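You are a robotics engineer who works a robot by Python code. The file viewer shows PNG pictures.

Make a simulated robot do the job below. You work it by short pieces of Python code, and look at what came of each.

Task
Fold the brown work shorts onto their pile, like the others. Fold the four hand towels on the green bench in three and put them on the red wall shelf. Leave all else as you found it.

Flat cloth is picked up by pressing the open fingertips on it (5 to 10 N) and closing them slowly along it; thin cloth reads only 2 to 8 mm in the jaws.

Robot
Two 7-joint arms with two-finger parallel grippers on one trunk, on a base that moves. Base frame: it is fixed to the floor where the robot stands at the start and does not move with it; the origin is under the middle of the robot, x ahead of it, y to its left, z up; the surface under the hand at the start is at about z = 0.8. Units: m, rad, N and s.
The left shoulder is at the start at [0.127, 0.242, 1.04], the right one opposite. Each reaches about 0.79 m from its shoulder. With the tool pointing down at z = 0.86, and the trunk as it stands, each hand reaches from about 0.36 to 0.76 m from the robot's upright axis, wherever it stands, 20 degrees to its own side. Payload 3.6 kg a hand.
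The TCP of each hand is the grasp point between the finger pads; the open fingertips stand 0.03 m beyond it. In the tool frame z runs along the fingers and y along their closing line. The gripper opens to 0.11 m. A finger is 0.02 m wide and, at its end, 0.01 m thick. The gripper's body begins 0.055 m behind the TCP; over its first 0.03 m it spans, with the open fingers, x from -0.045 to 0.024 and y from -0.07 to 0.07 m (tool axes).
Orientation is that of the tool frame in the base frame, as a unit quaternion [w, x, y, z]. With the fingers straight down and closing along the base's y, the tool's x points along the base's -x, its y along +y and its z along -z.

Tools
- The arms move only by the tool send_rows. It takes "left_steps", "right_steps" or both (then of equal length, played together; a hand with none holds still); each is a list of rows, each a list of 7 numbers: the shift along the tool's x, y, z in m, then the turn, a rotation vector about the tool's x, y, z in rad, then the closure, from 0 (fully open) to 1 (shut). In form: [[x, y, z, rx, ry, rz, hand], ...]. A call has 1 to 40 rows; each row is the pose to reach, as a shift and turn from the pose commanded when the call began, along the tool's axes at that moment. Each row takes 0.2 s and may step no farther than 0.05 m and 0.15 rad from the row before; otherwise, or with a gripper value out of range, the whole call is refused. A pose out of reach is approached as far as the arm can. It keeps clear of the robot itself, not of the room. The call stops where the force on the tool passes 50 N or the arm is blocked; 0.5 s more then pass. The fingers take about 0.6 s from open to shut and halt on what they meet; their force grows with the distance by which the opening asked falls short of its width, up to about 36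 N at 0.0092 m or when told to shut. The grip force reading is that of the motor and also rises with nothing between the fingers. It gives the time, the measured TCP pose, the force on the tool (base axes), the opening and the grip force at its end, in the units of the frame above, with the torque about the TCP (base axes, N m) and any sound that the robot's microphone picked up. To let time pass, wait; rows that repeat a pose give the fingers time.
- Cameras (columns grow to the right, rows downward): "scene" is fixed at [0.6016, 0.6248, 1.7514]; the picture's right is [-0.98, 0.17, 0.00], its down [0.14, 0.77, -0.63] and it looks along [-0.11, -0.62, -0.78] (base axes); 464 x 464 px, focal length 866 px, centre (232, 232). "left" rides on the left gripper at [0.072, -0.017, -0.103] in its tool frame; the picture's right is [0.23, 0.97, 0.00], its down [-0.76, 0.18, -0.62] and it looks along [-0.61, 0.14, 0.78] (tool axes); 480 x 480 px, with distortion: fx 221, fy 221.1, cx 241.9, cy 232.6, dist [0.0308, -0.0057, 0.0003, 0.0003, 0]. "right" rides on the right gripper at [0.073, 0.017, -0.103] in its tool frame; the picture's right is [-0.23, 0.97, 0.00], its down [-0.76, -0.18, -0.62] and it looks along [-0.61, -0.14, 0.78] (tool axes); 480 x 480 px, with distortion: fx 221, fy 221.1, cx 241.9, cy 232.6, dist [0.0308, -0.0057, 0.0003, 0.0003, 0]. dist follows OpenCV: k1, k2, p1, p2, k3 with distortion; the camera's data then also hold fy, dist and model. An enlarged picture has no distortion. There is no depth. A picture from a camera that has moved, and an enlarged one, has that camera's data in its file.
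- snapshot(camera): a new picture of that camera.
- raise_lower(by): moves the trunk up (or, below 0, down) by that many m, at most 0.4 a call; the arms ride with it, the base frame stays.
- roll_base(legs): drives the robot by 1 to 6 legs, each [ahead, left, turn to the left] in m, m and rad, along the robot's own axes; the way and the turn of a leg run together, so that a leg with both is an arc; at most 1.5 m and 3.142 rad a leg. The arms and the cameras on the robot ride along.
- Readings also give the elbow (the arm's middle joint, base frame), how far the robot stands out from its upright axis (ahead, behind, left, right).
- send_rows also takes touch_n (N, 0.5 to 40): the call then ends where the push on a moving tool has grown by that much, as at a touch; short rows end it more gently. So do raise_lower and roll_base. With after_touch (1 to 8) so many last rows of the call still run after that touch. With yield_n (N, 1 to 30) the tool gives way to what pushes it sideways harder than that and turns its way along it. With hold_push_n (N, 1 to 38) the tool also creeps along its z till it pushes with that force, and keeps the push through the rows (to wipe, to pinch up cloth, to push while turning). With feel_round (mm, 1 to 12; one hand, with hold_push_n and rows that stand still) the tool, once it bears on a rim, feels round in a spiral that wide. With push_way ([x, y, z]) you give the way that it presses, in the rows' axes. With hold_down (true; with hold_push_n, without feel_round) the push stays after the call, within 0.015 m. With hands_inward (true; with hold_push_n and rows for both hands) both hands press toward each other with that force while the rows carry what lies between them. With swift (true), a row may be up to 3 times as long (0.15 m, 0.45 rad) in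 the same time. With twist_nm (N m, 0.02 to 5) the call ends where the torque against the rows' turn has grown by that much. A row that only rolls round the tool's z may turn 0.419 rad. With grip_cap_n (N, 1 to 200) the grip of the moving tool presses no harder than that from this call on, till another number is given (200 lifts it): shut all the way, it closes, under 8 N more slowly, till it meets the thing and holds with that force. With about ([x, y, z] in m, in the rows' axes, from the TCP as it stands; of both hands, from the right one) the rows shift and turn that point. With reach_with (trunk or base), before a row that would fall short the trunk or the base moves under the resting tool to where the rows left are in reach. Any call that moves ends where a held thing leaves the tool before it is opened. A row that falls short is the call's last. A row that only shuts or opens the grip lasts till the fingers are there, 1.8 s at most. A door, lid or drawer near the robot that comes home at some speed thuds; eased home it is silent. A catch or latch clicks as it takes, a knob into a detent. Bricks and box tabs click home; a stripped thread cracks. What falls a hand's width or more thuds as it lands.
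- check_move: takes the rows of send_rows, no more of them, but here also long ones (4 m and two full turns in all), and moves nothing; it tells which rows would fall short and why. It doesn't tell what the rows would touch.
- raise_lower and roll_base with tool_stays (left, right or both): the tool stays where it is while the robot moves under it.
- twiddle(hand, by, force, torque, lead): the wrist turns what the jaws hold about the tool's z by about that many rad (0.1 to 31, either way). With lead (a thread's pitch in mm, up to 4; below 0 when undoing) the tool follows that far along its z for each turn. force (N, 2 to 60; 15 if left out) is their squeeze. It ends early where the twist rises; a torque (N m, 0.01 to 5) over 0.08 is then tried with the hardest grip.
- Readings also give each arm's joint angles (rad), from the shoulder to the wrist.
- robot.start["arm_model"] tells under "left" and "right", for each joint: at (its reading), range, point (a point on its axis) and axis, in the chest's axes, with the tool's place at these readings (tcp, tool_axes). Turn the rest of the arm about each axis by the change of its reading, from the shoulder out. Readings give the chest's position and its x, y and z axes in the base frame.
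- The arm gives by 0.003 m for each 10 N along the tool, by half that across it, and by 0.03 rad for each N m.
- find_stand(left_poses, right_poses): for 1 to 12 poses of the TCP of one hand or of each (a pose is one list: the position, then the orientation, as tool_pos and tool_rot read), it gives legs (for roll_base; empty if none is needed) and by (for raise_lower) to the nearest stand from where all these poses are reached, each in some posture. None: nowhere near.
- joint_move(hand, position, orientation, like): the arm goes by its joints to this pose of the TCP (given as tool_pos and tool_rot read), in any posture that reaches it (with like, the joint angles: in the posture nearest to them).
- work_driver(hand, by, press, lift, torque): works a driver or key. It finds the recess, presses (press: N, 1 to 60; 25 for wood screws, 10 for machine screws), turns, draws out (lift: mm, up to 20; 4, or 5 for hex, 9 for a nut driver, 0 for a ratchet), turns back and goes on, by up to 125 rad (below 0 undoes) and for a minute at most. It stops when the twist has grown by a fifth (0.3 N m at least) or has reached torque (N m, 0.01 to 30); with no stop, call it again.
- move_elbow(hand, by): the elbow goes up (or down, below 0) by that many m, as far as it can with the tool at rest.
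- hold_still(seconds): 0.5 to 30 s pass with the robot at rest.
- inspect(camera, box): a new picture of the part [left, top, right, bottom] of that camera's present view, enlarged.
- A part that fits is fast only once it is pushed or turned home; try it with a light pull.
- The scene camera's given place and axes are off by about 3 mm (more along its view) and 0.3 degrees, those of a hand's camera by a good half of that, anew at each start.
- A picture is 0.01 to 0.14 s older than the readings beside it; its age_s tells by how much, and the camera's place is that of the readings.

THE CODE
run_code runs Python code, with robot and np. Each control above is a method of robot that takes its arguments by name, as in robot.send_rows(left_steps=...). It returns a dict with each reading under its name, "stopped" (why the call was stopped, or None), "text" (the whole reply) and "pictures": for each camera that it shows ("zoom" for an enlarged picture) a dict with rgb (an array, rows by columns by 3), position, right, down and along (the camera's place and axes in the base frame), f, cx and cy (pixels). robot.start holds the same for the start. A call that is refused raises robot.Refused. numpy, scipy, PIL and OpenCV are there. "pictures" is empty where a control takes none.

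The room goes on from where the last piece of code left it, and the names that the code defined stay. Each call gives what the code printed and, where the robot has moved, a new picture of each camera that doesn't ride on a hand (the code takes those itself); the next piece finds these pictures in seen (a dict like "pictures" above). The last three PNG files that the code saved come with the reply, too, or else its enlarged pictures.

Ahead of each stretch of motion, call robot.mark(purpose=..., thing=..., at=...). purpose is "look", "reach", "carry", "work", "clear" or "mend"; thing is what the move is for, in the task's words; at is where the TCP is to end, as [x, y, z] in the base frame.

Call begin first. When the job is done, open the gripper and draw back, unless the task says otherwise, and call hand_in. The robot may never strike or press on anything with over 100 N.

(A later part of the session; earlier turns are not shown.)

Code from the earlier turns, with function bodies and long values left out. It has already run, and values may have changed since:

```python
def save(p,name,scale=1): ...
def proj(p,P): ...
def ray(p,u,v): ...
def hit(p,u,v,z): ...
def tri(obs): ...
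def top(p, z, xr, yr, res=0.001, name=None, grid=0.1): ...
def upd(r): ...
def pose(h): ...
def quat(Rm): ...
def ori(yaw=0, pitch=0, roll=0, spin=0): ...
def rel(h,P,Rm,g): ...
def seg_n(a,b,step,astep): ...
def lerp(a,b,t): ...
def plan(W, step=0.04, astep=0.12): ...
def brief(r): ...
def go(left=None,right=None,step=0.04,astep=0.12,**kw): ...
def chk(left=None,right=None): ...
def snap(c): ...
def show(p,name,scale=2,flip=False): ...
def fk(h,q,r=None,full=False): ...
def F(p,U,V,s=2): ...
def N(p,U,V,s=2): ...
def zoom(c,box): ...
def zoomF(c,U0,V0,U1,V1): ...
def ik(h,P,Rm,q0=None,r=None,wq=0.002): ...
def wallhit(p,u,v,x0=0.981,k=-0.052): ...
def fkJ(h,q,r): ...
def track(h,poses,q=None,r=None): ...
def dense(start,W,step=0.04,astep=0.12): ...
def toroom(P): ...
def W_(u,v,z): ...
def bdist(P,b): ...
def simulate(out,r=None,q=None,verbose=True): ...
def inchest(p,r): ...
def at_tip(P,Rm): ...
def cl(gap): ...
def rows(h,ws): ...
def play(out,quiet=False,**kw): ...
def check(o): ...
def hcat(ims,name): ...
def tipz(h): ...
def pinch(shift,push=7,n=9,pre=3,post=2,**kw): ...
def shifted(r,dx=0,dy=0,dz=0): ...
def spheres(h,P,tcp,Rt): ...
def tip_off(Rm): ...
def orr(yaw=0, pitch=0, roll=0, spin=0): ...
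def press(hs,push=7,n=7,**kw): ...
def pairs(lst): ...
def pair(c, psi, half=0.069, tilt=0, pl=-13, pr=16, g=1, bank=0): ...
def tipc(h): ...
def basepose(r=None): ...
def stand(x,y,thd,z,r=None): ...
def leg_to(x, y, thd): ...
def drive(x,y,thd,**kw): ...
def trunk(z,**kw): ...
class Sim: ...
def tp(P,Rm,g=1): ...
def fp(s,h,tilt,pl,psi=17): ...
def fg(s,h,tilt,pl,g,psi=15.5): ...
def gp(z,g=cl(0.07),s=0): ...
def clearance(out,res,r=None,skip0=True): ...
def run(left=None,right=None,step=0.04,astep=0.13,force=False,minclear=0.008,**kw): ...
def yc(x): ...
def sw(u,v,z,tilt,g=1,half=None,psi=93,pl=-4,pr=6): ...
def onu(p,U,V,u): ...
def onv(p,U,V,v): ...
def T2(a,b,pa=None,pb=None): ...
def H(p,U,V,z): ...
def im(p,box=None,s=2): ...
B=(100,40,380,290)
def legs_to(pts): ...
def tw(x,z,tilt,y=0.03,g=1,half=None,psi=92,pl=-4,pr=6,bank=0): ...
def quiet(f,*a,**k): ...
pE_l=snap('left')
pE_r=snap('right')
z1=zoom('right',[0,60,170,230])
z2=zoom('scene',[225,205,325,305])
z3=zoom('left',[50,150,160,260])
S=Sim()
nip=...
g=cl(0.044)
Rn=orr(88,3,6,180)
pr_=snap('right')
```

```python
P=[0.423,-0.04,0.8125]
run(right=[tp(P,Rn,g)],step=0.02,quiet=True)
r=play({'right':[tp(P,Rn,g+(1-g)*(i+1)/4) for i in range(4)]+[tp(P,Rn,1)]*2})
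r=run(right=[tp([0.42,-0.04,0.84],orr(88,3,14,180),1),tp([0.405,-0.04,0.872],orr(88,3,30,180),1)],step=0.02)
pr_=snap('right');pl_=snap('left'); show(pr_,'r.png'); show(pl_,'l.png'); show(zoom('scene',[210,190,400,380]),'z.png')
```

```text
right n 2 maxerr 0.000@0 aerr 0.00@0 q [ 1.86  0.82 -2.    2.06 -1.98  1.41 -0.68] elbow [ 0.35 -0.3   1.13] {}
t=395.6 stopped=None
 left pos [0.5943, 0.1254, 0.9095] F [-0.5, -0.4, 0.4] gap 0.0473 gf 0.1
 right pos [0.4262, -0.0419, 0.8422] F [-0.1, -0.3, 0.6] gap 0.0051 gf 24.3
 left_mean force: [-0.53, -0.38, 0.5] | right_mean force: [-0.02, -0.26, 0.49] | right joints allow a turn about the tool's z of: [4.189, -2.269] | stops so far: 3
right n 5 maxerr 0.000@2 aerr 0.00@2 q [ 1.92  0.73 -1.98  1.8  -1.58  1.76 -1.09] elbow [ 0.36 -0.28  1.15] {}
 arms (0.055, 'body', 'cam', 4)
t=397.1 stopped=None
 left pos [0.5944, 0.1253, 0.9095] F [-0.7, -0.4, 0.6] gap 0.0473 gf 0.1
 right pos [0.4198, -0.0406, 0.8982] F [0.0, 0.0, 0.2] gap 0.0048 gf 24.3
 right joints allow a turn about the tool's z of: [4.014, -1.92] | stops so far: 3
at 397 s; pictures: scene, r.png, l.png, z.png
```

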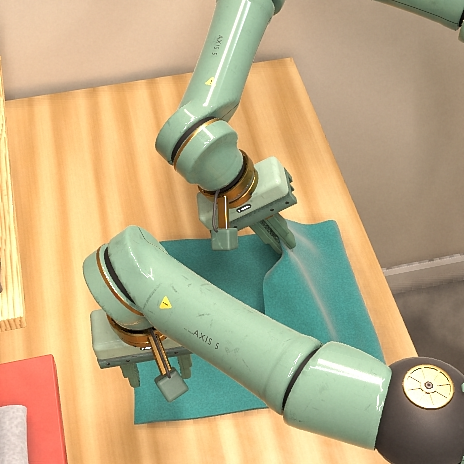

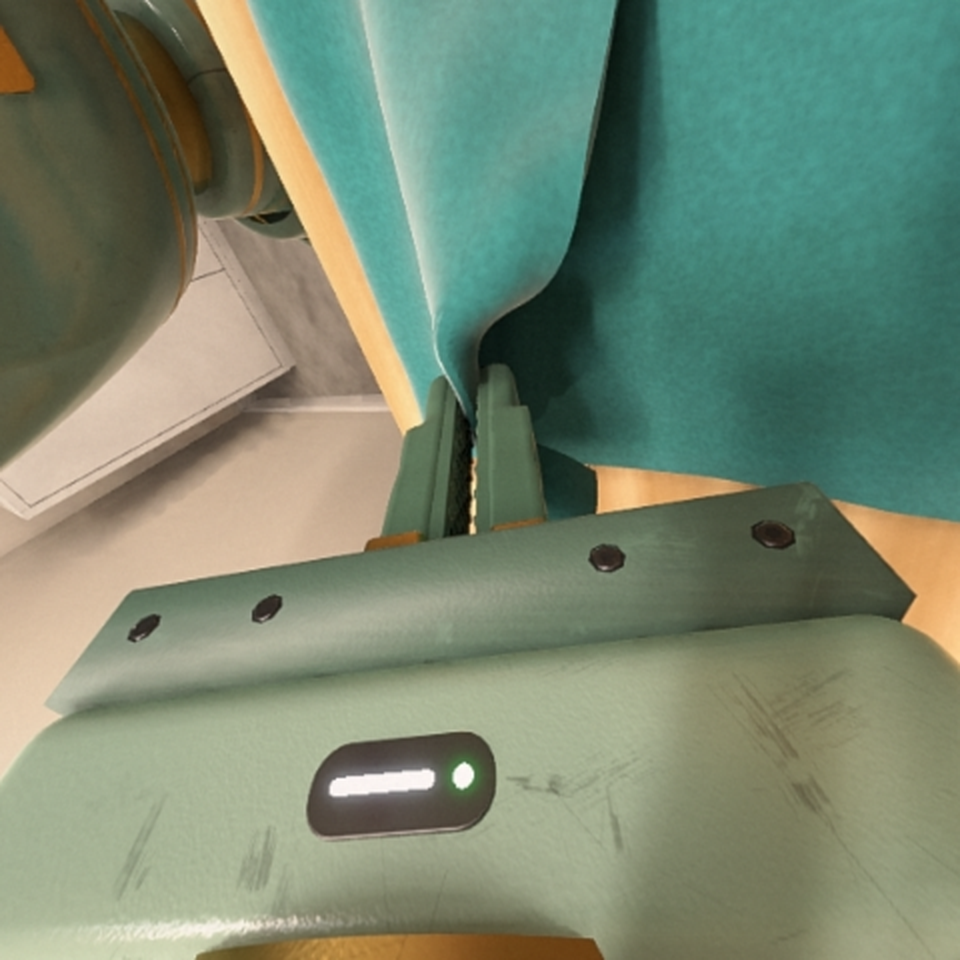

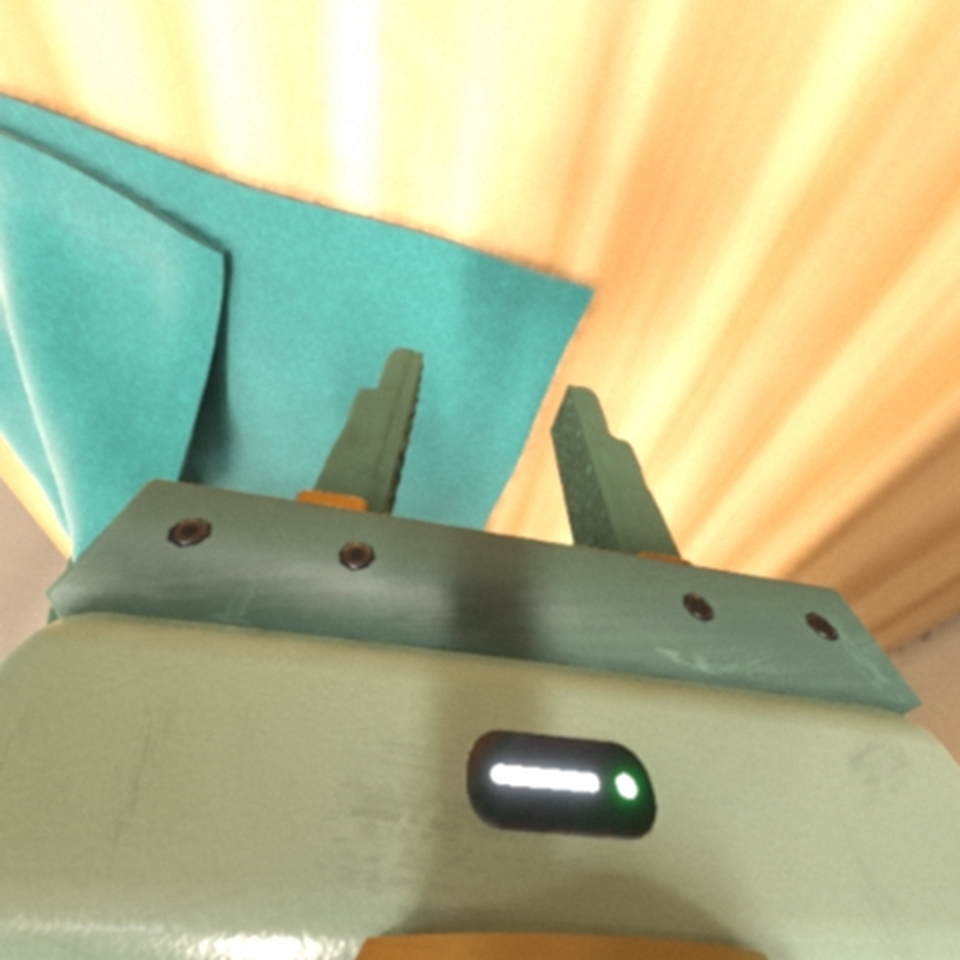

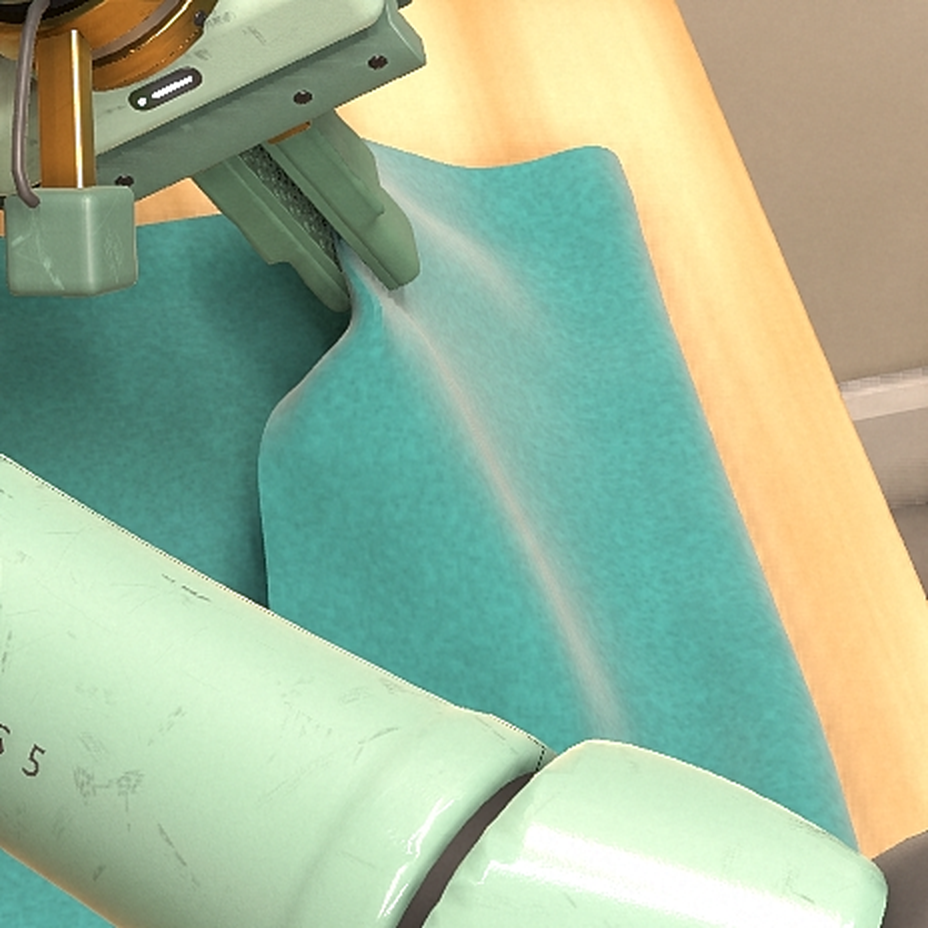

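```python
Rw=orr(88,3,36,180)
r=run(right=[tp([0.418,-0.038,0.856],Rw,1),tp([0.424,-0.037,0.853],Rw,0.7),tp([0.45,-0.037,0.856],Rw,0.58),tp([0.48,-0.05,0.87],orr(88,4,24,180),0.57)],step=0.016,quiet=True)
robot.mark(purpose='reach',thing='teal hand towel, its far edge',at=[0.612,0.01,0.836])
r=run(right=[tp([0.595,-0.1,0.875],orr(89,6,4,180),cl(0.047))],step=0.03)
pl_=snap('left');pr_=snap('right');ps_=snap('scene')
show(pl_,'l.png');show(pr_,'r.png'); top(ps_,0.805,(0.25,0.7),(-0.22,0.25),0.0006,'m.png',0.05); print(tipc('left'),tipc('right'))
```

```text
right n 8 maxerr 0.000@2 aerr 0.00@2 q [ 1.93  0.66 -1.98  1.55 -1.61  1.77 -1.26] elbow [ 0.37 -0.26  1.15] {}
 arms (0.03, 'box', 'cam', 6)
right n 4 maxerr 0.000@3 aerr 0.00@3 q [ 1.93  0.69 -1.94  1.33 -1.72  1.58 -1.4 ] elbow [ 0.37 -0.27  1.16] {}
 arms (0.035, 'box', 'cam', 0)
t=400.8 stopped=None
 left pos [0.5944, 0.1255, 0.9095] F [-0.5, 0.2, 0.6] gap 0.0473 gf 0.0
 right pos [0.5971, -0.1046, 0.9043] F [0.1, -0.2, 0.4] gap 0.0466 gf 0.1
 right joints allow a turn about the tool's z of: [4.363, -1.571] | stops so far: 3
[0.59231118 0.12343762 0.87964396] [ 0.59510277 -0.10152932  0.87452447]
at 401 s; pictures: scene, l.png, r.png, m.png
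```

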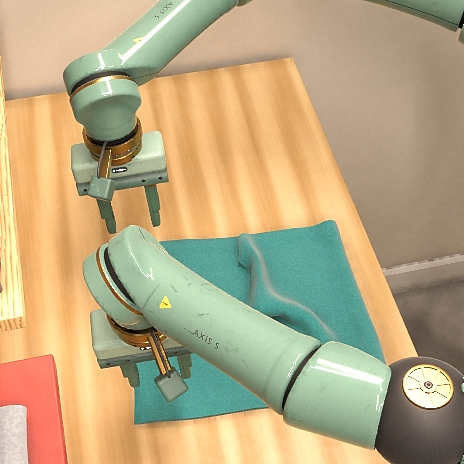

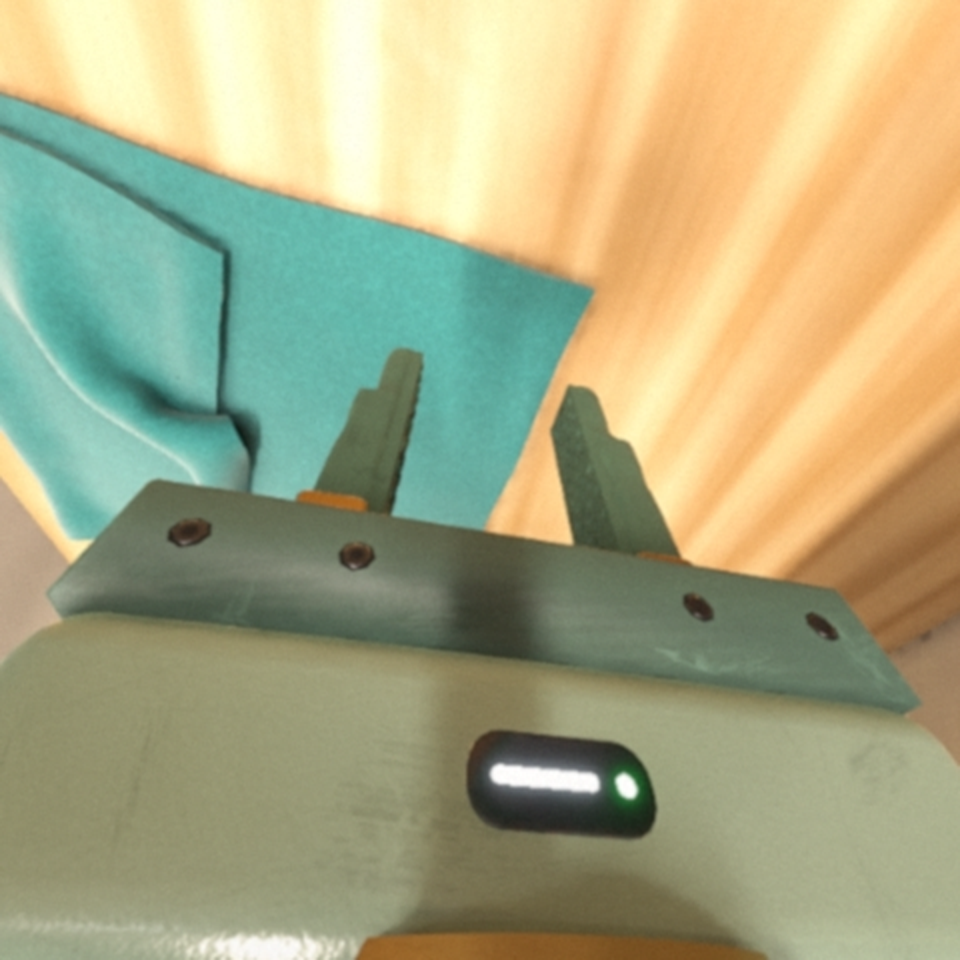

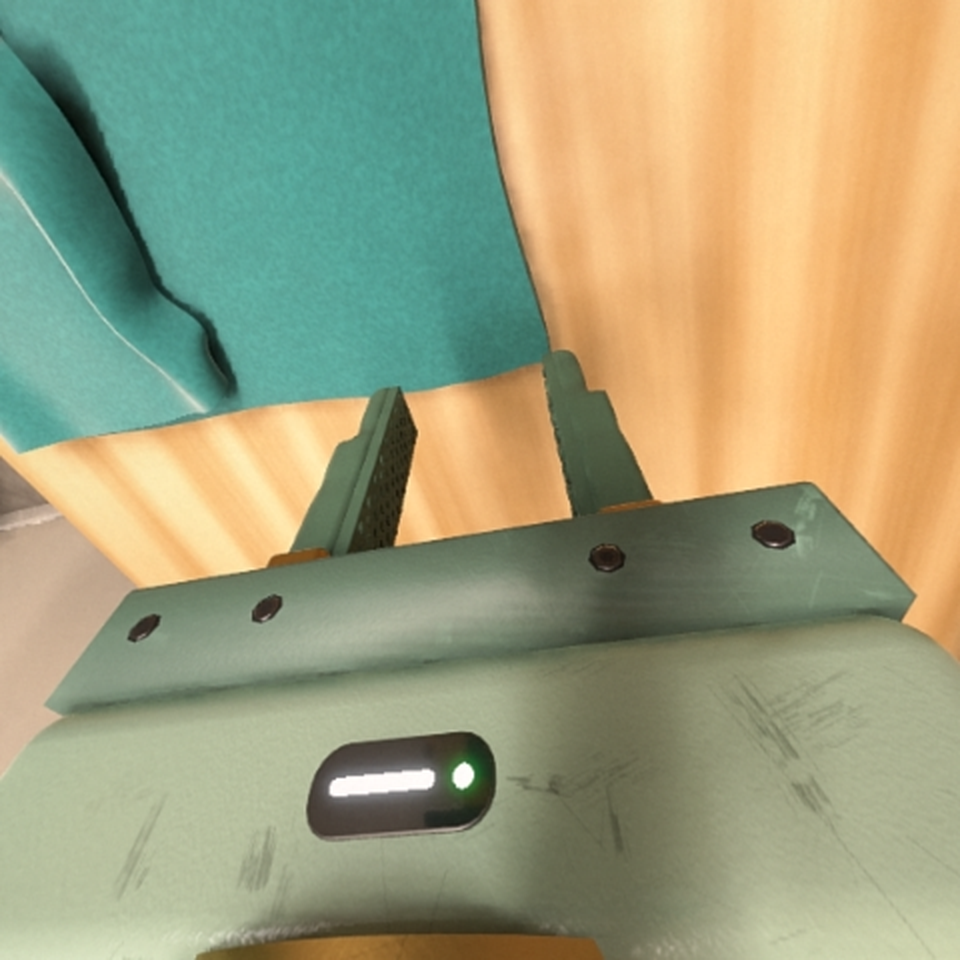

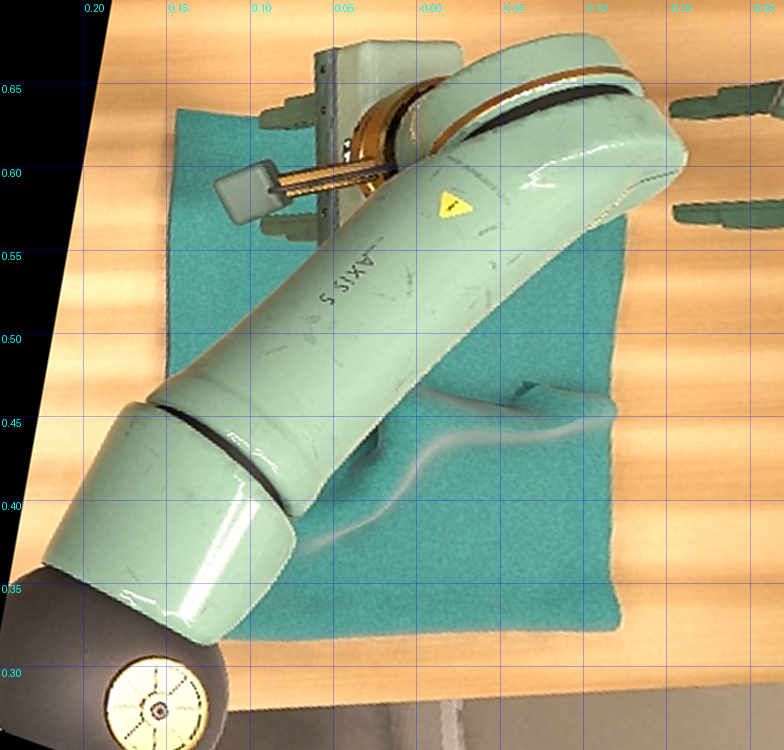

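```python
print('left corner now',H(pl_,224,253,0.81),'was',H(pl_,183,165,0.81),'edge',H(pl_,220,413,0.81),'side',H(pl_,60,158,0.81),H(pl_,0,130,0.81),'bottom side',H(pl_,0,95,0.806))
z1=zoom('right',[0,60,170,230]); z2=zoom('scene',[215,205,355,345])
show(z1,'z1.png',2); show(z2,'z2.png',2)
```

```text
left corner now [0.471, 0.119, 0.81] was [0.462, 0.149, 0.81] edge [0.453, 0.027, 0.81] side [0.414, 0.139, 0.81] [0.395, 0.144, 0.81] bottom side [0.396, 0.154, 0.806]
at 401 s; pictures: z1.png, z2.png
```

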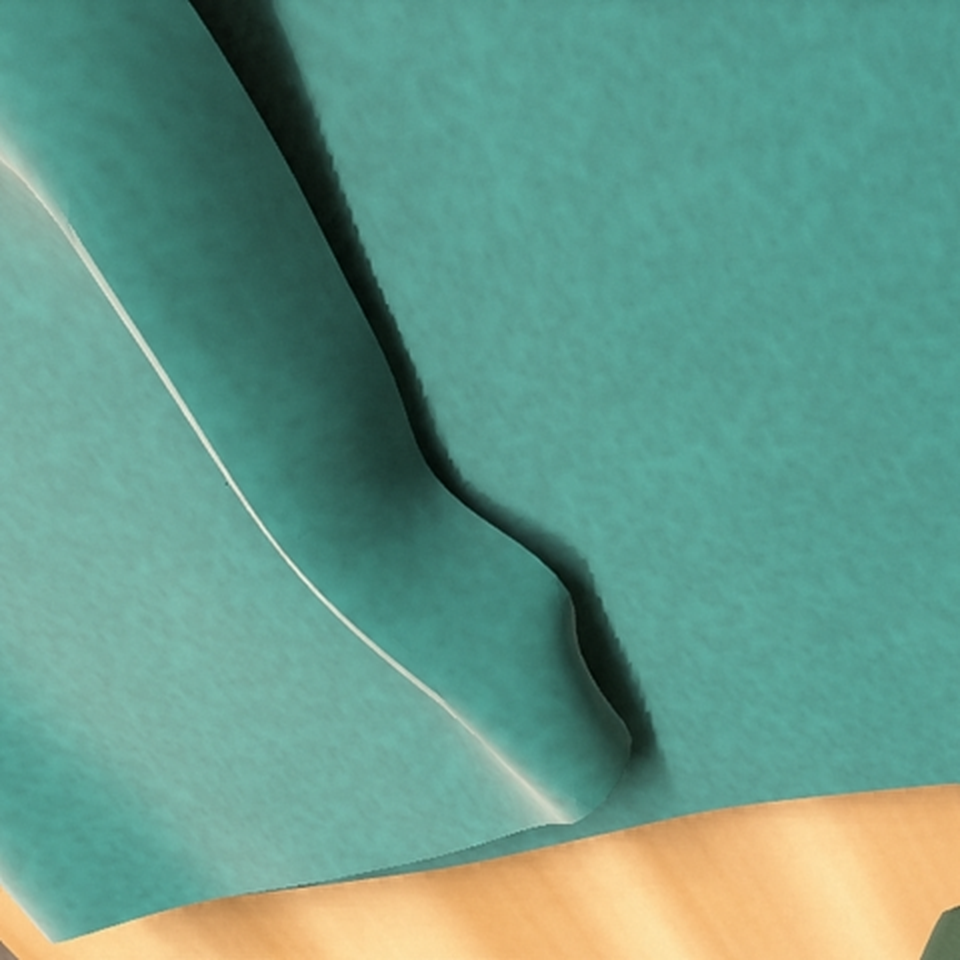

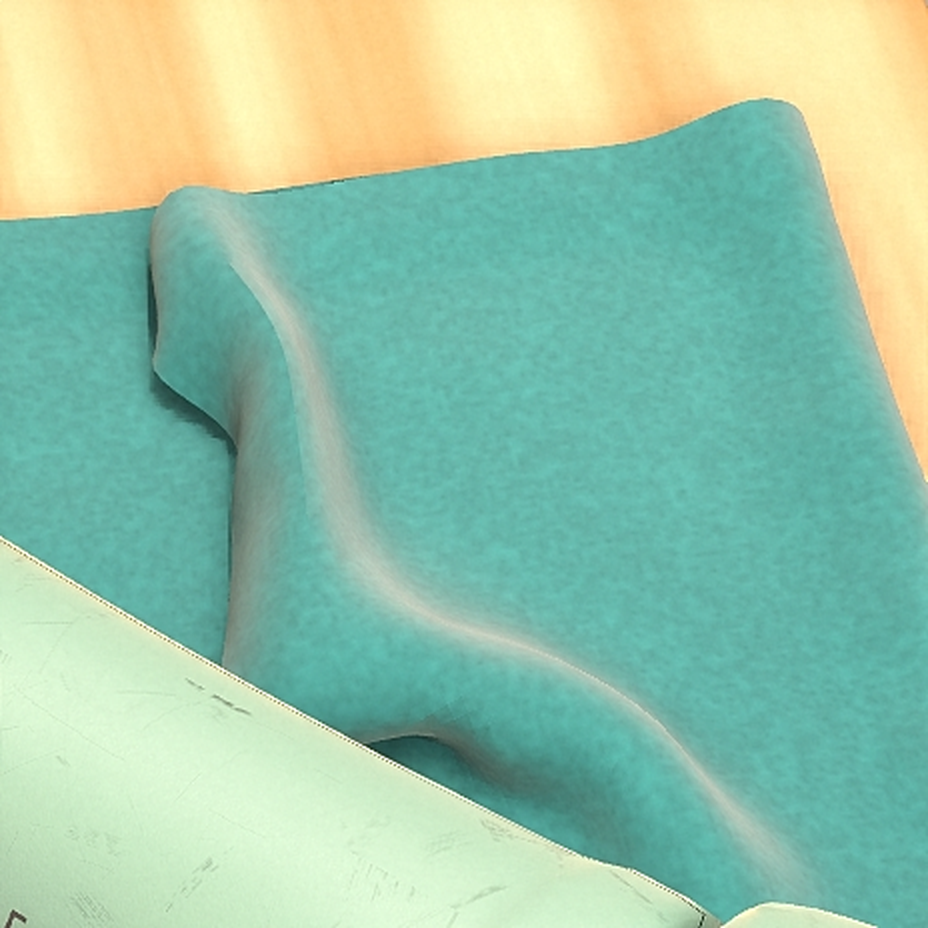

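```python
print([H(z1,*q,0.812) for q in((570,590),(630,745),(440,470))])
robot.mark(purpose='mend',thing='teal hand towel: smooth the first flap',at=[0.452,0.135,0.84])
RL=orr(90,-8,3,180); RR=orr(90,8,3,180)
PR=np.array([0.447,-0.078,0]); PL=np.array([0.455,0.101,0]); Z=np.array([0,0,1.])
run(left=[tp(PL+[0.01,0,0.85],RL,1),tp(PL+0.816*Z,RL,1)],right=[tp(PR+[0.003,0,0.85],RR,1),tp(PR+0.815*Z,RR,1)],step=0.025,quiet=True)
r=press(['right'],7,6,hold_down=True); print(tipc('right'))
p0,R0=pose('left'); d=np.array([-0.004,0.036,0])
r=play({'left':[(p0,R0,1.0)]*7+[(p0+d*(i+1)/6,R0,1.0) for i in range(6)]},hold_push_n=2.5); print(tipc('left'),tipc('right'))
pl_=snap('left');pr_=snap('right')
show(pl_,'l.png');show(pr_,'r.png'); show(zoom('scene',[210,200,430,440]),'z.png')
```

```text
[[0.459, -0.069, 0.812], [0.453, -0.097, 0.812], [0.449, -0.047, 0.812]]
left n 8 maxerr 0.000@0 aerr 0.00@0 q [ 1.66  0.14 -1.73  1.57  1.97 -1.51  0.25] elbow [0.39 0.41 1.09] {}
right n 8 maxerr 0.000@0 aerr 0.00@0 q [ 1.85  0.97 -1.98  2.03 -1.95  1.35 -0.88] elbow [ 0.31 -0.34  1.13] {}
 arms (0.042, 'box', 'cam', 5)
t=404.1 stopped=None
 left pos [0.4564, 0.105, 0.8457] F [-0.3, 0.0, 1.0] gap 0.0 gf 26.3
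 right pos [0.4476, -0.081, 0.8426] F [0.6, -0.8, 5.8] gap 0.0 gf 27.2
 left_mean force: [-0.27, 0.0, 1.01] | right_mean force: [0.48, -0.71, 4.07] | right_still pressing with: 7 | right joints allow a turn about the tool's z of: [4.014, -2.094] | stops so far: 3
[ 0.44604071 -0.07672478  0.81294716]
t=407.2 stopped=None
 left pos [0.4517, 0.1399, 0.8402] F [-0.7, -1.4, 1.9] gap 0.0 gf 26.1
 right pos [0.4477, -0.081, 0.8422] F [0.7, -1.0, 7.0] gap 0.0 gf 27.8
 right_still pressing with: 7 | left joints allow a turn about the tool's z of: [3.316, -3.491] | stops so far: 3
[0.45005622 0.13562499 0.81055169] [ 0.44614071 -0.07672478  0.81254716]
at 407 s; pictures: scene, l.png, r.png, z.png
```

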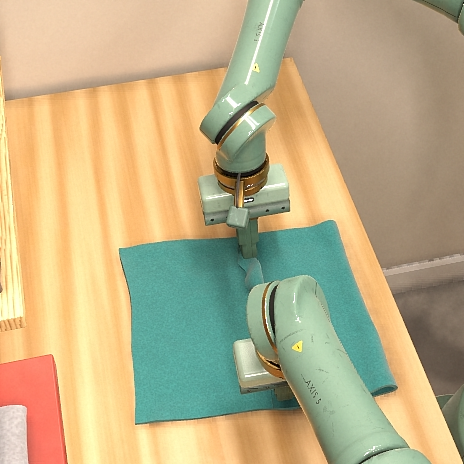

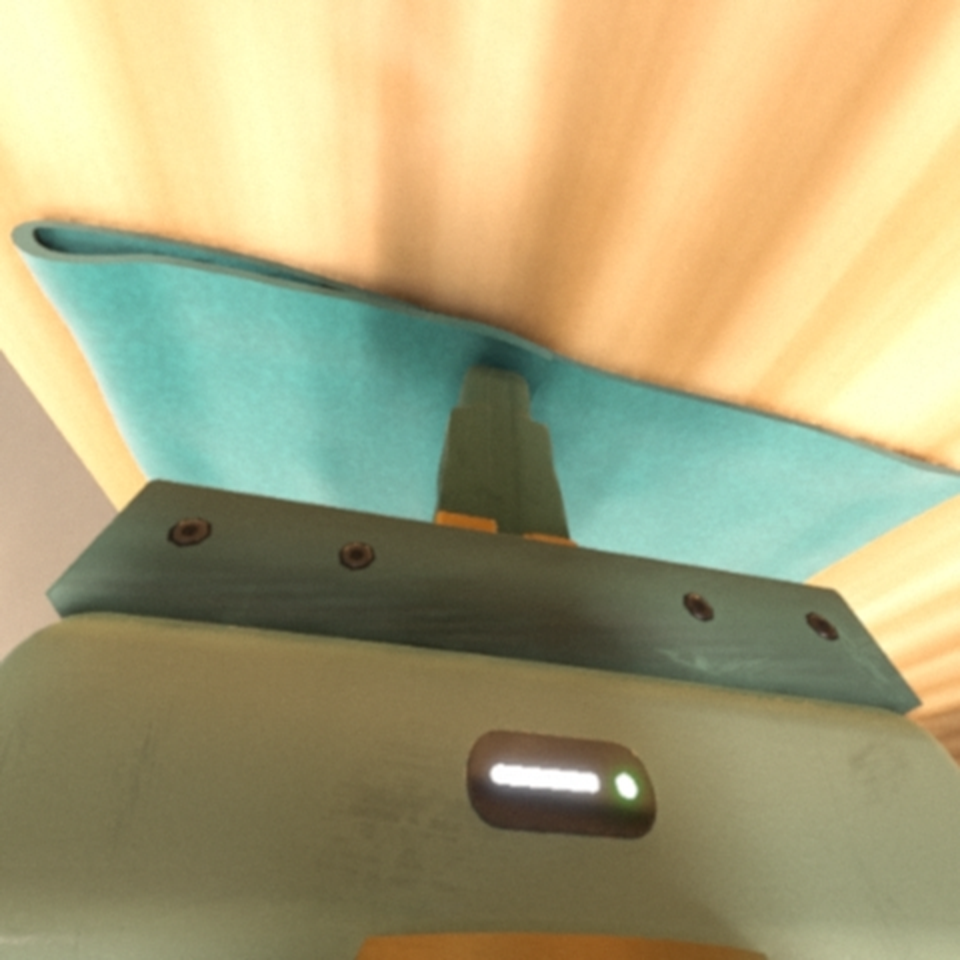

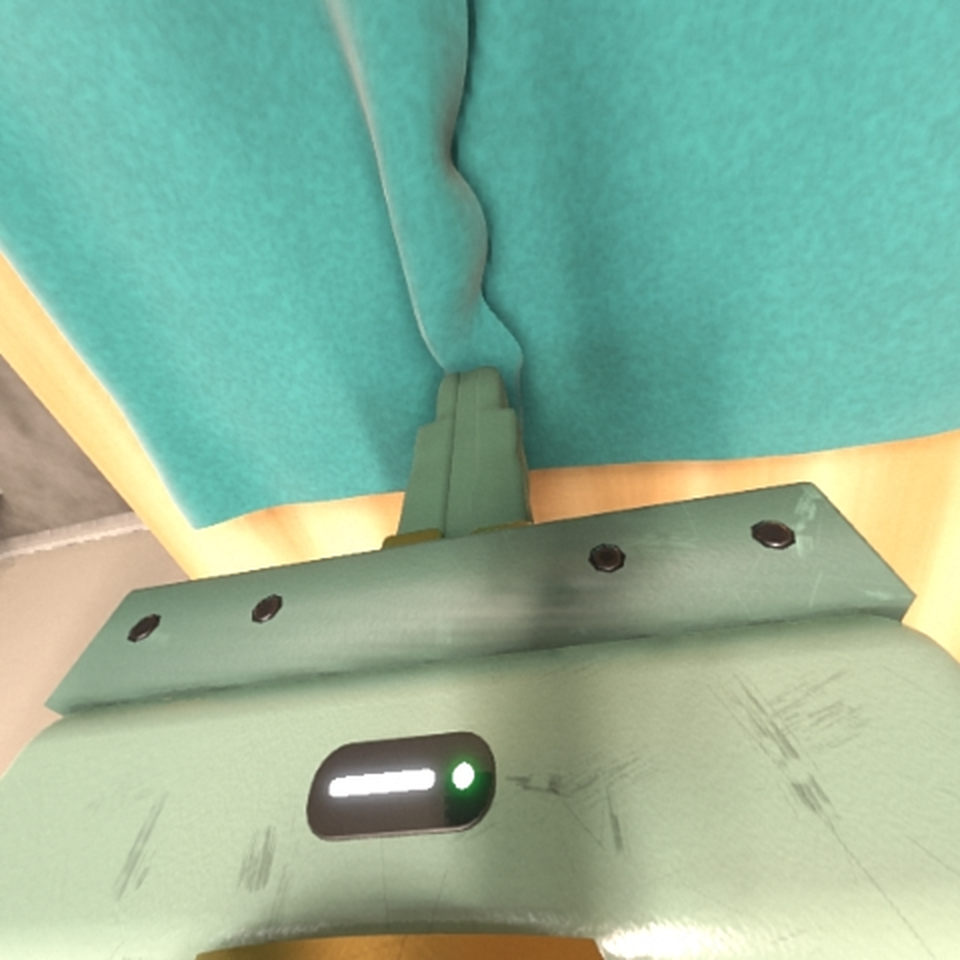

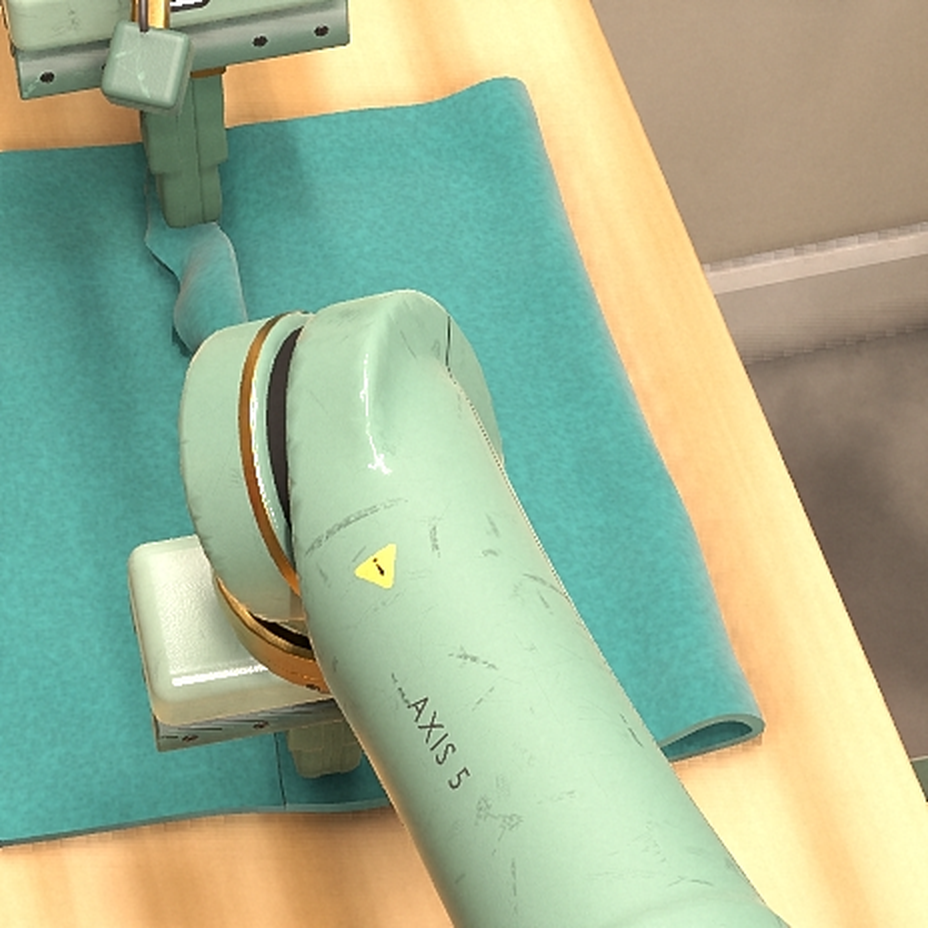

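```python
robot.mark(purpose='reach',thing='teal hand towel, its far edge',at=[0.612,0.01,0.836])
g=cl(0.047)
run(left=[tp([0.452,0.135,0.835],RL,1),tp([0.60,0.124,0.862],orr(87,-4,4,180),g)],right=[tp([0.448,-0.077,0.835],RR,1),tp([0.598,-0.101,0.862],orr(92,6,4,180),g)],step=0.028,quiet=True)
pl_=snap('left');pr_=snap('right');ps_=snap('scene')
show(pl_,'l.png');show(pr_,'r.png'); top(ps_,0.805,(0.25,0.7),(-0.22,0.25),0.0006,'m.png',0.05); print(tipc('left'),tipc('right'))
```

```text
left n 7 maxerr 0.000@5 aerr 0.00@5 q [ 1.71 -0.16 -1.63  0.63  2.24 -1.81 -0.31] elbow [0.39 0.31 1.1 ] {}
right n 7 maxerr 0.000@6 aerr 0.00@6 q [ 1.91  0.67 -1.96  1.3  -1.71  1.56 -1.46] elbow [ 0.37 -0.27  1.15] {}
[0.600178   0.12434596 0.86153263] [ 0.59826191 -0.10092041  0.85966074]
at 409 s; pictures: scene, l.png, r.png, m.png
```

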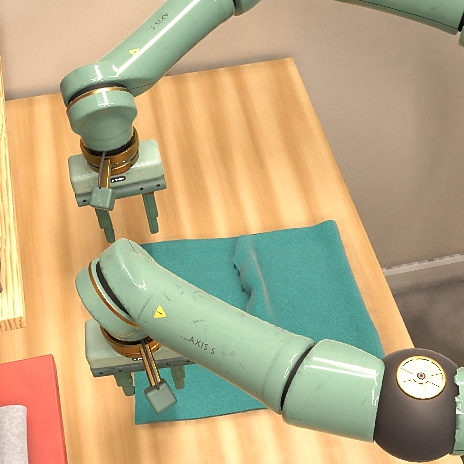

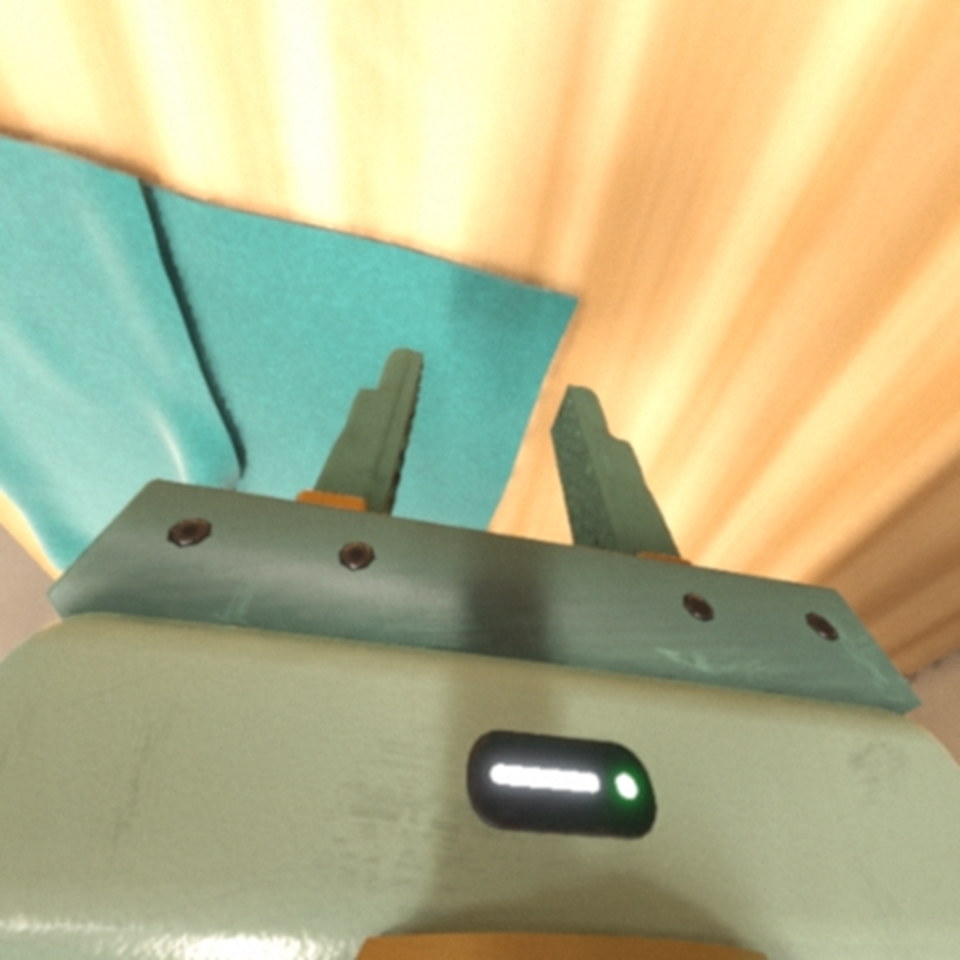

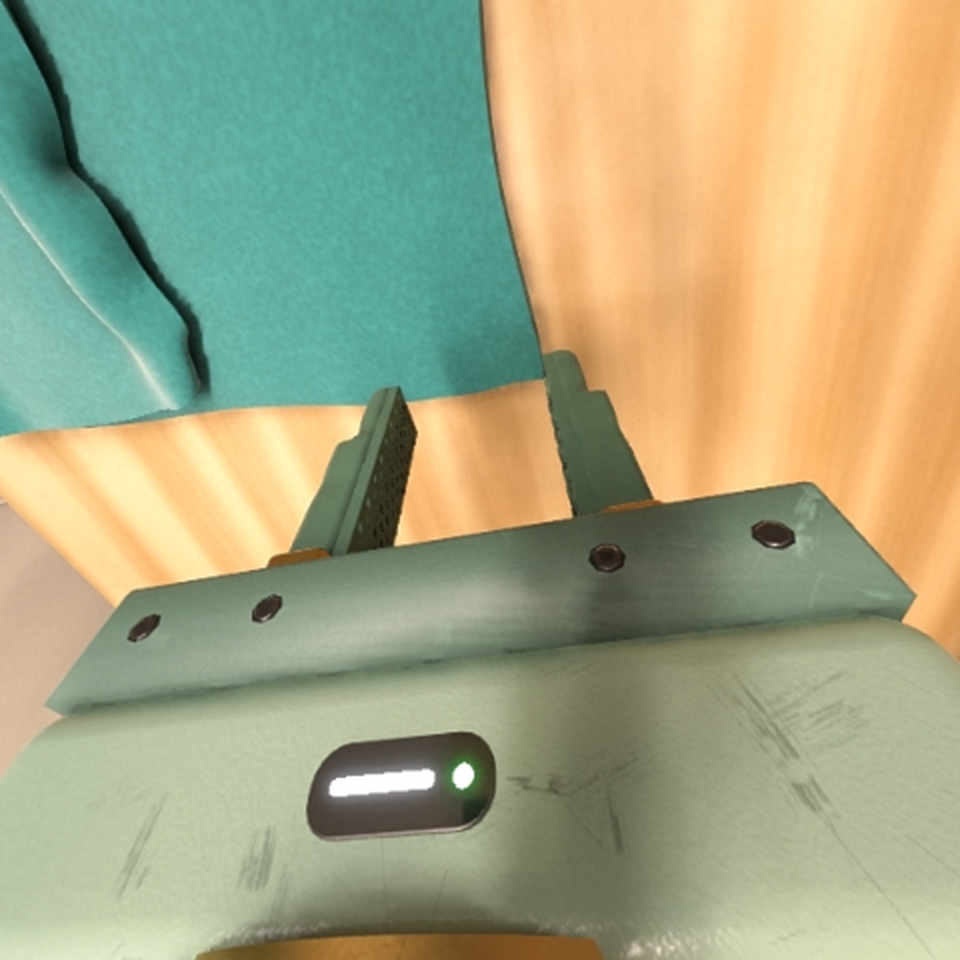

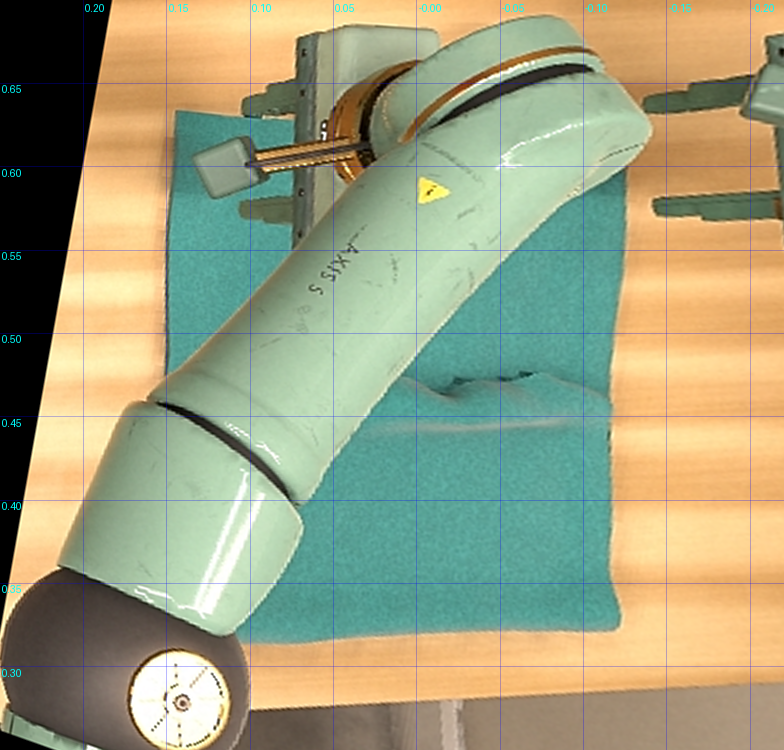

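```python
cL=np.array(H(pl_,578,298,0.805)); eL=np.array(H(pl_,545,375,0.805)); cR=np.array(H(pr_,542,378,0.805)); eR=np.array(H(pr_,525,290,0.805))
print(cL,eL,cR,eR,'flap',H(pl_,140,180,0.81))
def edge_pinch(c,e,inward,along=0.021,inside=0.018):
    d=(e-c); d[2]=0; d/=np.linalg.norm(d); n=np.array([-d[1],d[0],0]); n*=np.sign(n@inward)
    return c+along*d+inside*n, n, d
PL,nL,dL=edge_pinch(cL,eL,np.array([-1,0,0.])); PR,nR,dR=edge_pinch(cR,eR,np.array([-1,0,0.]),inside=0.014)
yl=np.degrees(np.arctan2(-dL[1],-dL[0])); yr=np.degrees(np.arctan2(dR[1],dR[0])); print(PL,yl,PR,yr)
RL=orr(yl,-4,5,180); RR=orr(yr,6,5,180)
run(left=[tp([*PL[:2],0.835],RL,g),tp([*PL[:2],0.813],RL,g)],right=[tp([*PR[:2],0.835],RR,g),tp([*PR[:2],0.813],RR,g)],step=0.022,quiet=True)
r=press(['left','right'],7,5); print(tipc('left'),tipc('right'))
pE_l=snap('left');pE_r=snap('right')
r=pinch({'left':0.013*nL,'right':0.013*nR},push=7,pre=1,n=8); print(tipc('left'),tipc('right'))
pl_=snap('left');pr_=snap('right')
hcat([im(pE_l,B,2.5),im(pE_r,B,2.5)],'a.png'); hcat([im(pl_,B,2.5),im(pr_,B,2.5)],'b.png')
```

```text
[0.632 0.142 0.805] [0.629 0.105 0.805] [ 0.616 -0.12   0.805] [ 0.614 -0.081  0.805] flap [0.465, 0.151, 0.81]
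[0.61236174 0.12252338 0.805     ] 85.36453657309735 [ 0.60094286 -0.09974457  0.805     ] 92.93567344642118
left n 3 maxerr 0.005@2 aerr 0.01@2 q [ 1.61 -0.32 -1.59  0.27  2.14 -1.75 -0.57] elbow [0.37 0.26 1.08] {}
right n 3 maxerr 0.000@0 aerr 0.00@0 q [ 1.8   0.63 -1.94  1.21 -1.72  1.5  -1.49] elbow [ 0.38 -0.25  1.12] {}
model says short; left hand would fall short: row 2, 3 (row 2: joint 2 at its end (1 is at the shoulder); short by 0.005 m and 0.0 rad; the last pose is in reach with the trunk moved by -0.15 m; with reach_with the robot looks for a place from which the rows are in reach)
Traceback (most recent call last):
  File "code134", line 9, in <module>
    run(left=[tp([*PL[:2],0.835],RL,g),tp([*PL[:2],0.813],RL,g)],right=[tp([*PR[:2],0.835],RR,g),tp([*PR[:2],0.813],RR,g)],step=0.022,quiet=True)
    ~~~^^^^^^^^^^^^^^^^^^^^^^^^^^^^^^^^^^^^^^^^^^^^^^^^^^^^^^^^^^^^^^^^^^^^^^^^^^^^^^^^^^^^^^^^^^^^^^^^^^^^^^^^^^^^^^^^^^^^^^^^^^^^^^^^^^^^^^^^^^
  File "code65", line 25, in run
    if 'every row' not in c: raise RuntimeError('falls short')
                             ^^^^^^^^^^^^^^^^^^^^^^^^^^^^^^^^^
RuntimeError: falls short
at 409 s; pictures: scene
```

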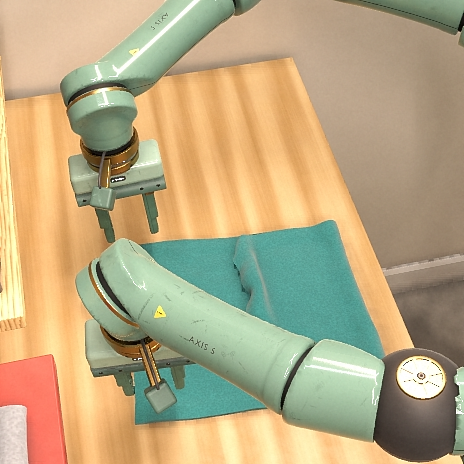

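```python
for pl,t in((-4,2),(-10,4),(-12,3),(-10,2)):
    RL=orr(yl,pl,t,180); S=Sim(); print(pl,t); S.go(left=[tp([*PL[:2],0.835],RL,g),tp([*PL[:2],0.803],RL,g)],step=0.02)
```

```text
-4 2
left n 4 maxerr 0.000@3 aerr 0.00@3 q [ 1.59 -0.28 -1.63  0.38  2.1  -1.68 -0.54] elbow [0.37 0.28 1.07] {}
-10 4
left n 4 maxerr 0.000@3 aerr 0.00@3 q [ 1.58 -0.24 -1.57  0.36  2.15 -1.67 -0.61] elbow [0.38 0.29 1.07] {}
-12 3
left n 4 maxerr 0.000@3 aerr 0.00@1 q [ 1.58 -0.16 -1.57  0.51  2.13 -1.62 -0.57] elbow [0.38 0.31 1.07] {}
-10 2
left n 4 maxerr 0.000@3 aerr 0.00@3 q [ 1.58 -0.16 -1.59  0.54  2.11 -1.61 -0.53] elbow [0.38 0.31 1.07] {}
at 409 s; pictures: none, as the robot has not moved
```

```python
RL=orr(yl,-10,3,180)
run(left=[tp([*PL[:2],0.835],RL,g),tp([*PL[:2],0.813],RL,g)],right=[tp([*PR[:2],0.835],RR,g),tp([*PR[:2],0.813],RR,g)],step=0.022,quiet=True)
r=press(['left','right'],7,5); print(tipc('left'),tipc('right'))
pE_l=snap('left');pE_r=snap('right')
r=pinch({'left':0.013*nL,'right':0.013*nR},push=7,pre=1,n=8); print(tipc('left'),tipc('right'))
pl_=snap('left');pr_=snap('right')
hcat([im(pE_l,B,2.5),im(pE_r,B,2.5)],'a.png'); hcat([im(pl_,B,2.5),im(pr_,B,2.5)],'b.png')
```

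```text
left n 3 maxerr 0.000@2 aerr 0.00@2 q [ 1.6  -0.18 -1.58  0.5   2.14 -1.66 -0.53] elbow [0.38 0.31 1.07] {}
right n 3 maxerr 0.000@0 aerr 0.00@0 q [ 1.8   0.63 -1.94  1.21 -1.72  1.5  -1.49] elbow [ 0.38 -0.25  1.12] {}
t=411.6 stopped=None
 left pos [0.613, 0.1258, 0.8358] F [1.4, 0.2, 5.0] gap 0.0469 gf 0.1
 right pos [0.6026, -0.1022, 0.8352] F [0.4, -1.4, 7.9] gap 0.0466 gf 0.1
 left_mean force: [0.29, -0.03, 1.93] | right_mean force: [0.25, -0.43, 2.06] | left joints allow a turn about the tool's z of: [2.443, -3.665] | right joints allow a turn about the tool's z of: [4.538, -1.396] | stops so far: 3
[0.61100811 0.1208354  0.80628077] [ 0.60016837 -0.09928533  0.8054411 ]
t=414.0 stopped=None
 left pos [0.601, 0.1262, 0.8368] F [1.0, -1.9, 7.7] gap 0.0054 gf 35.2
 right pos [0.5896, -0.1018, 0.8355] F [1.9, 0.6, 5.7] gap 0.0075 gf 8.2
 left_mean force: [0.83, -1.47, 7.31] | right_mean force: [2.1, 0.43, 6.38] | left joints allow a turn about the tool's z of: [2.618, -3.665] | right joints allow a turn about the tool's z of: [4.538, -1.571] | stops so far: 3
[0.59907311 0.12107148 0.80730448] [ 0.58707844 -0.09880682  0.80575638]
at 414 s; pictures: scene, a.png, b.png
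```

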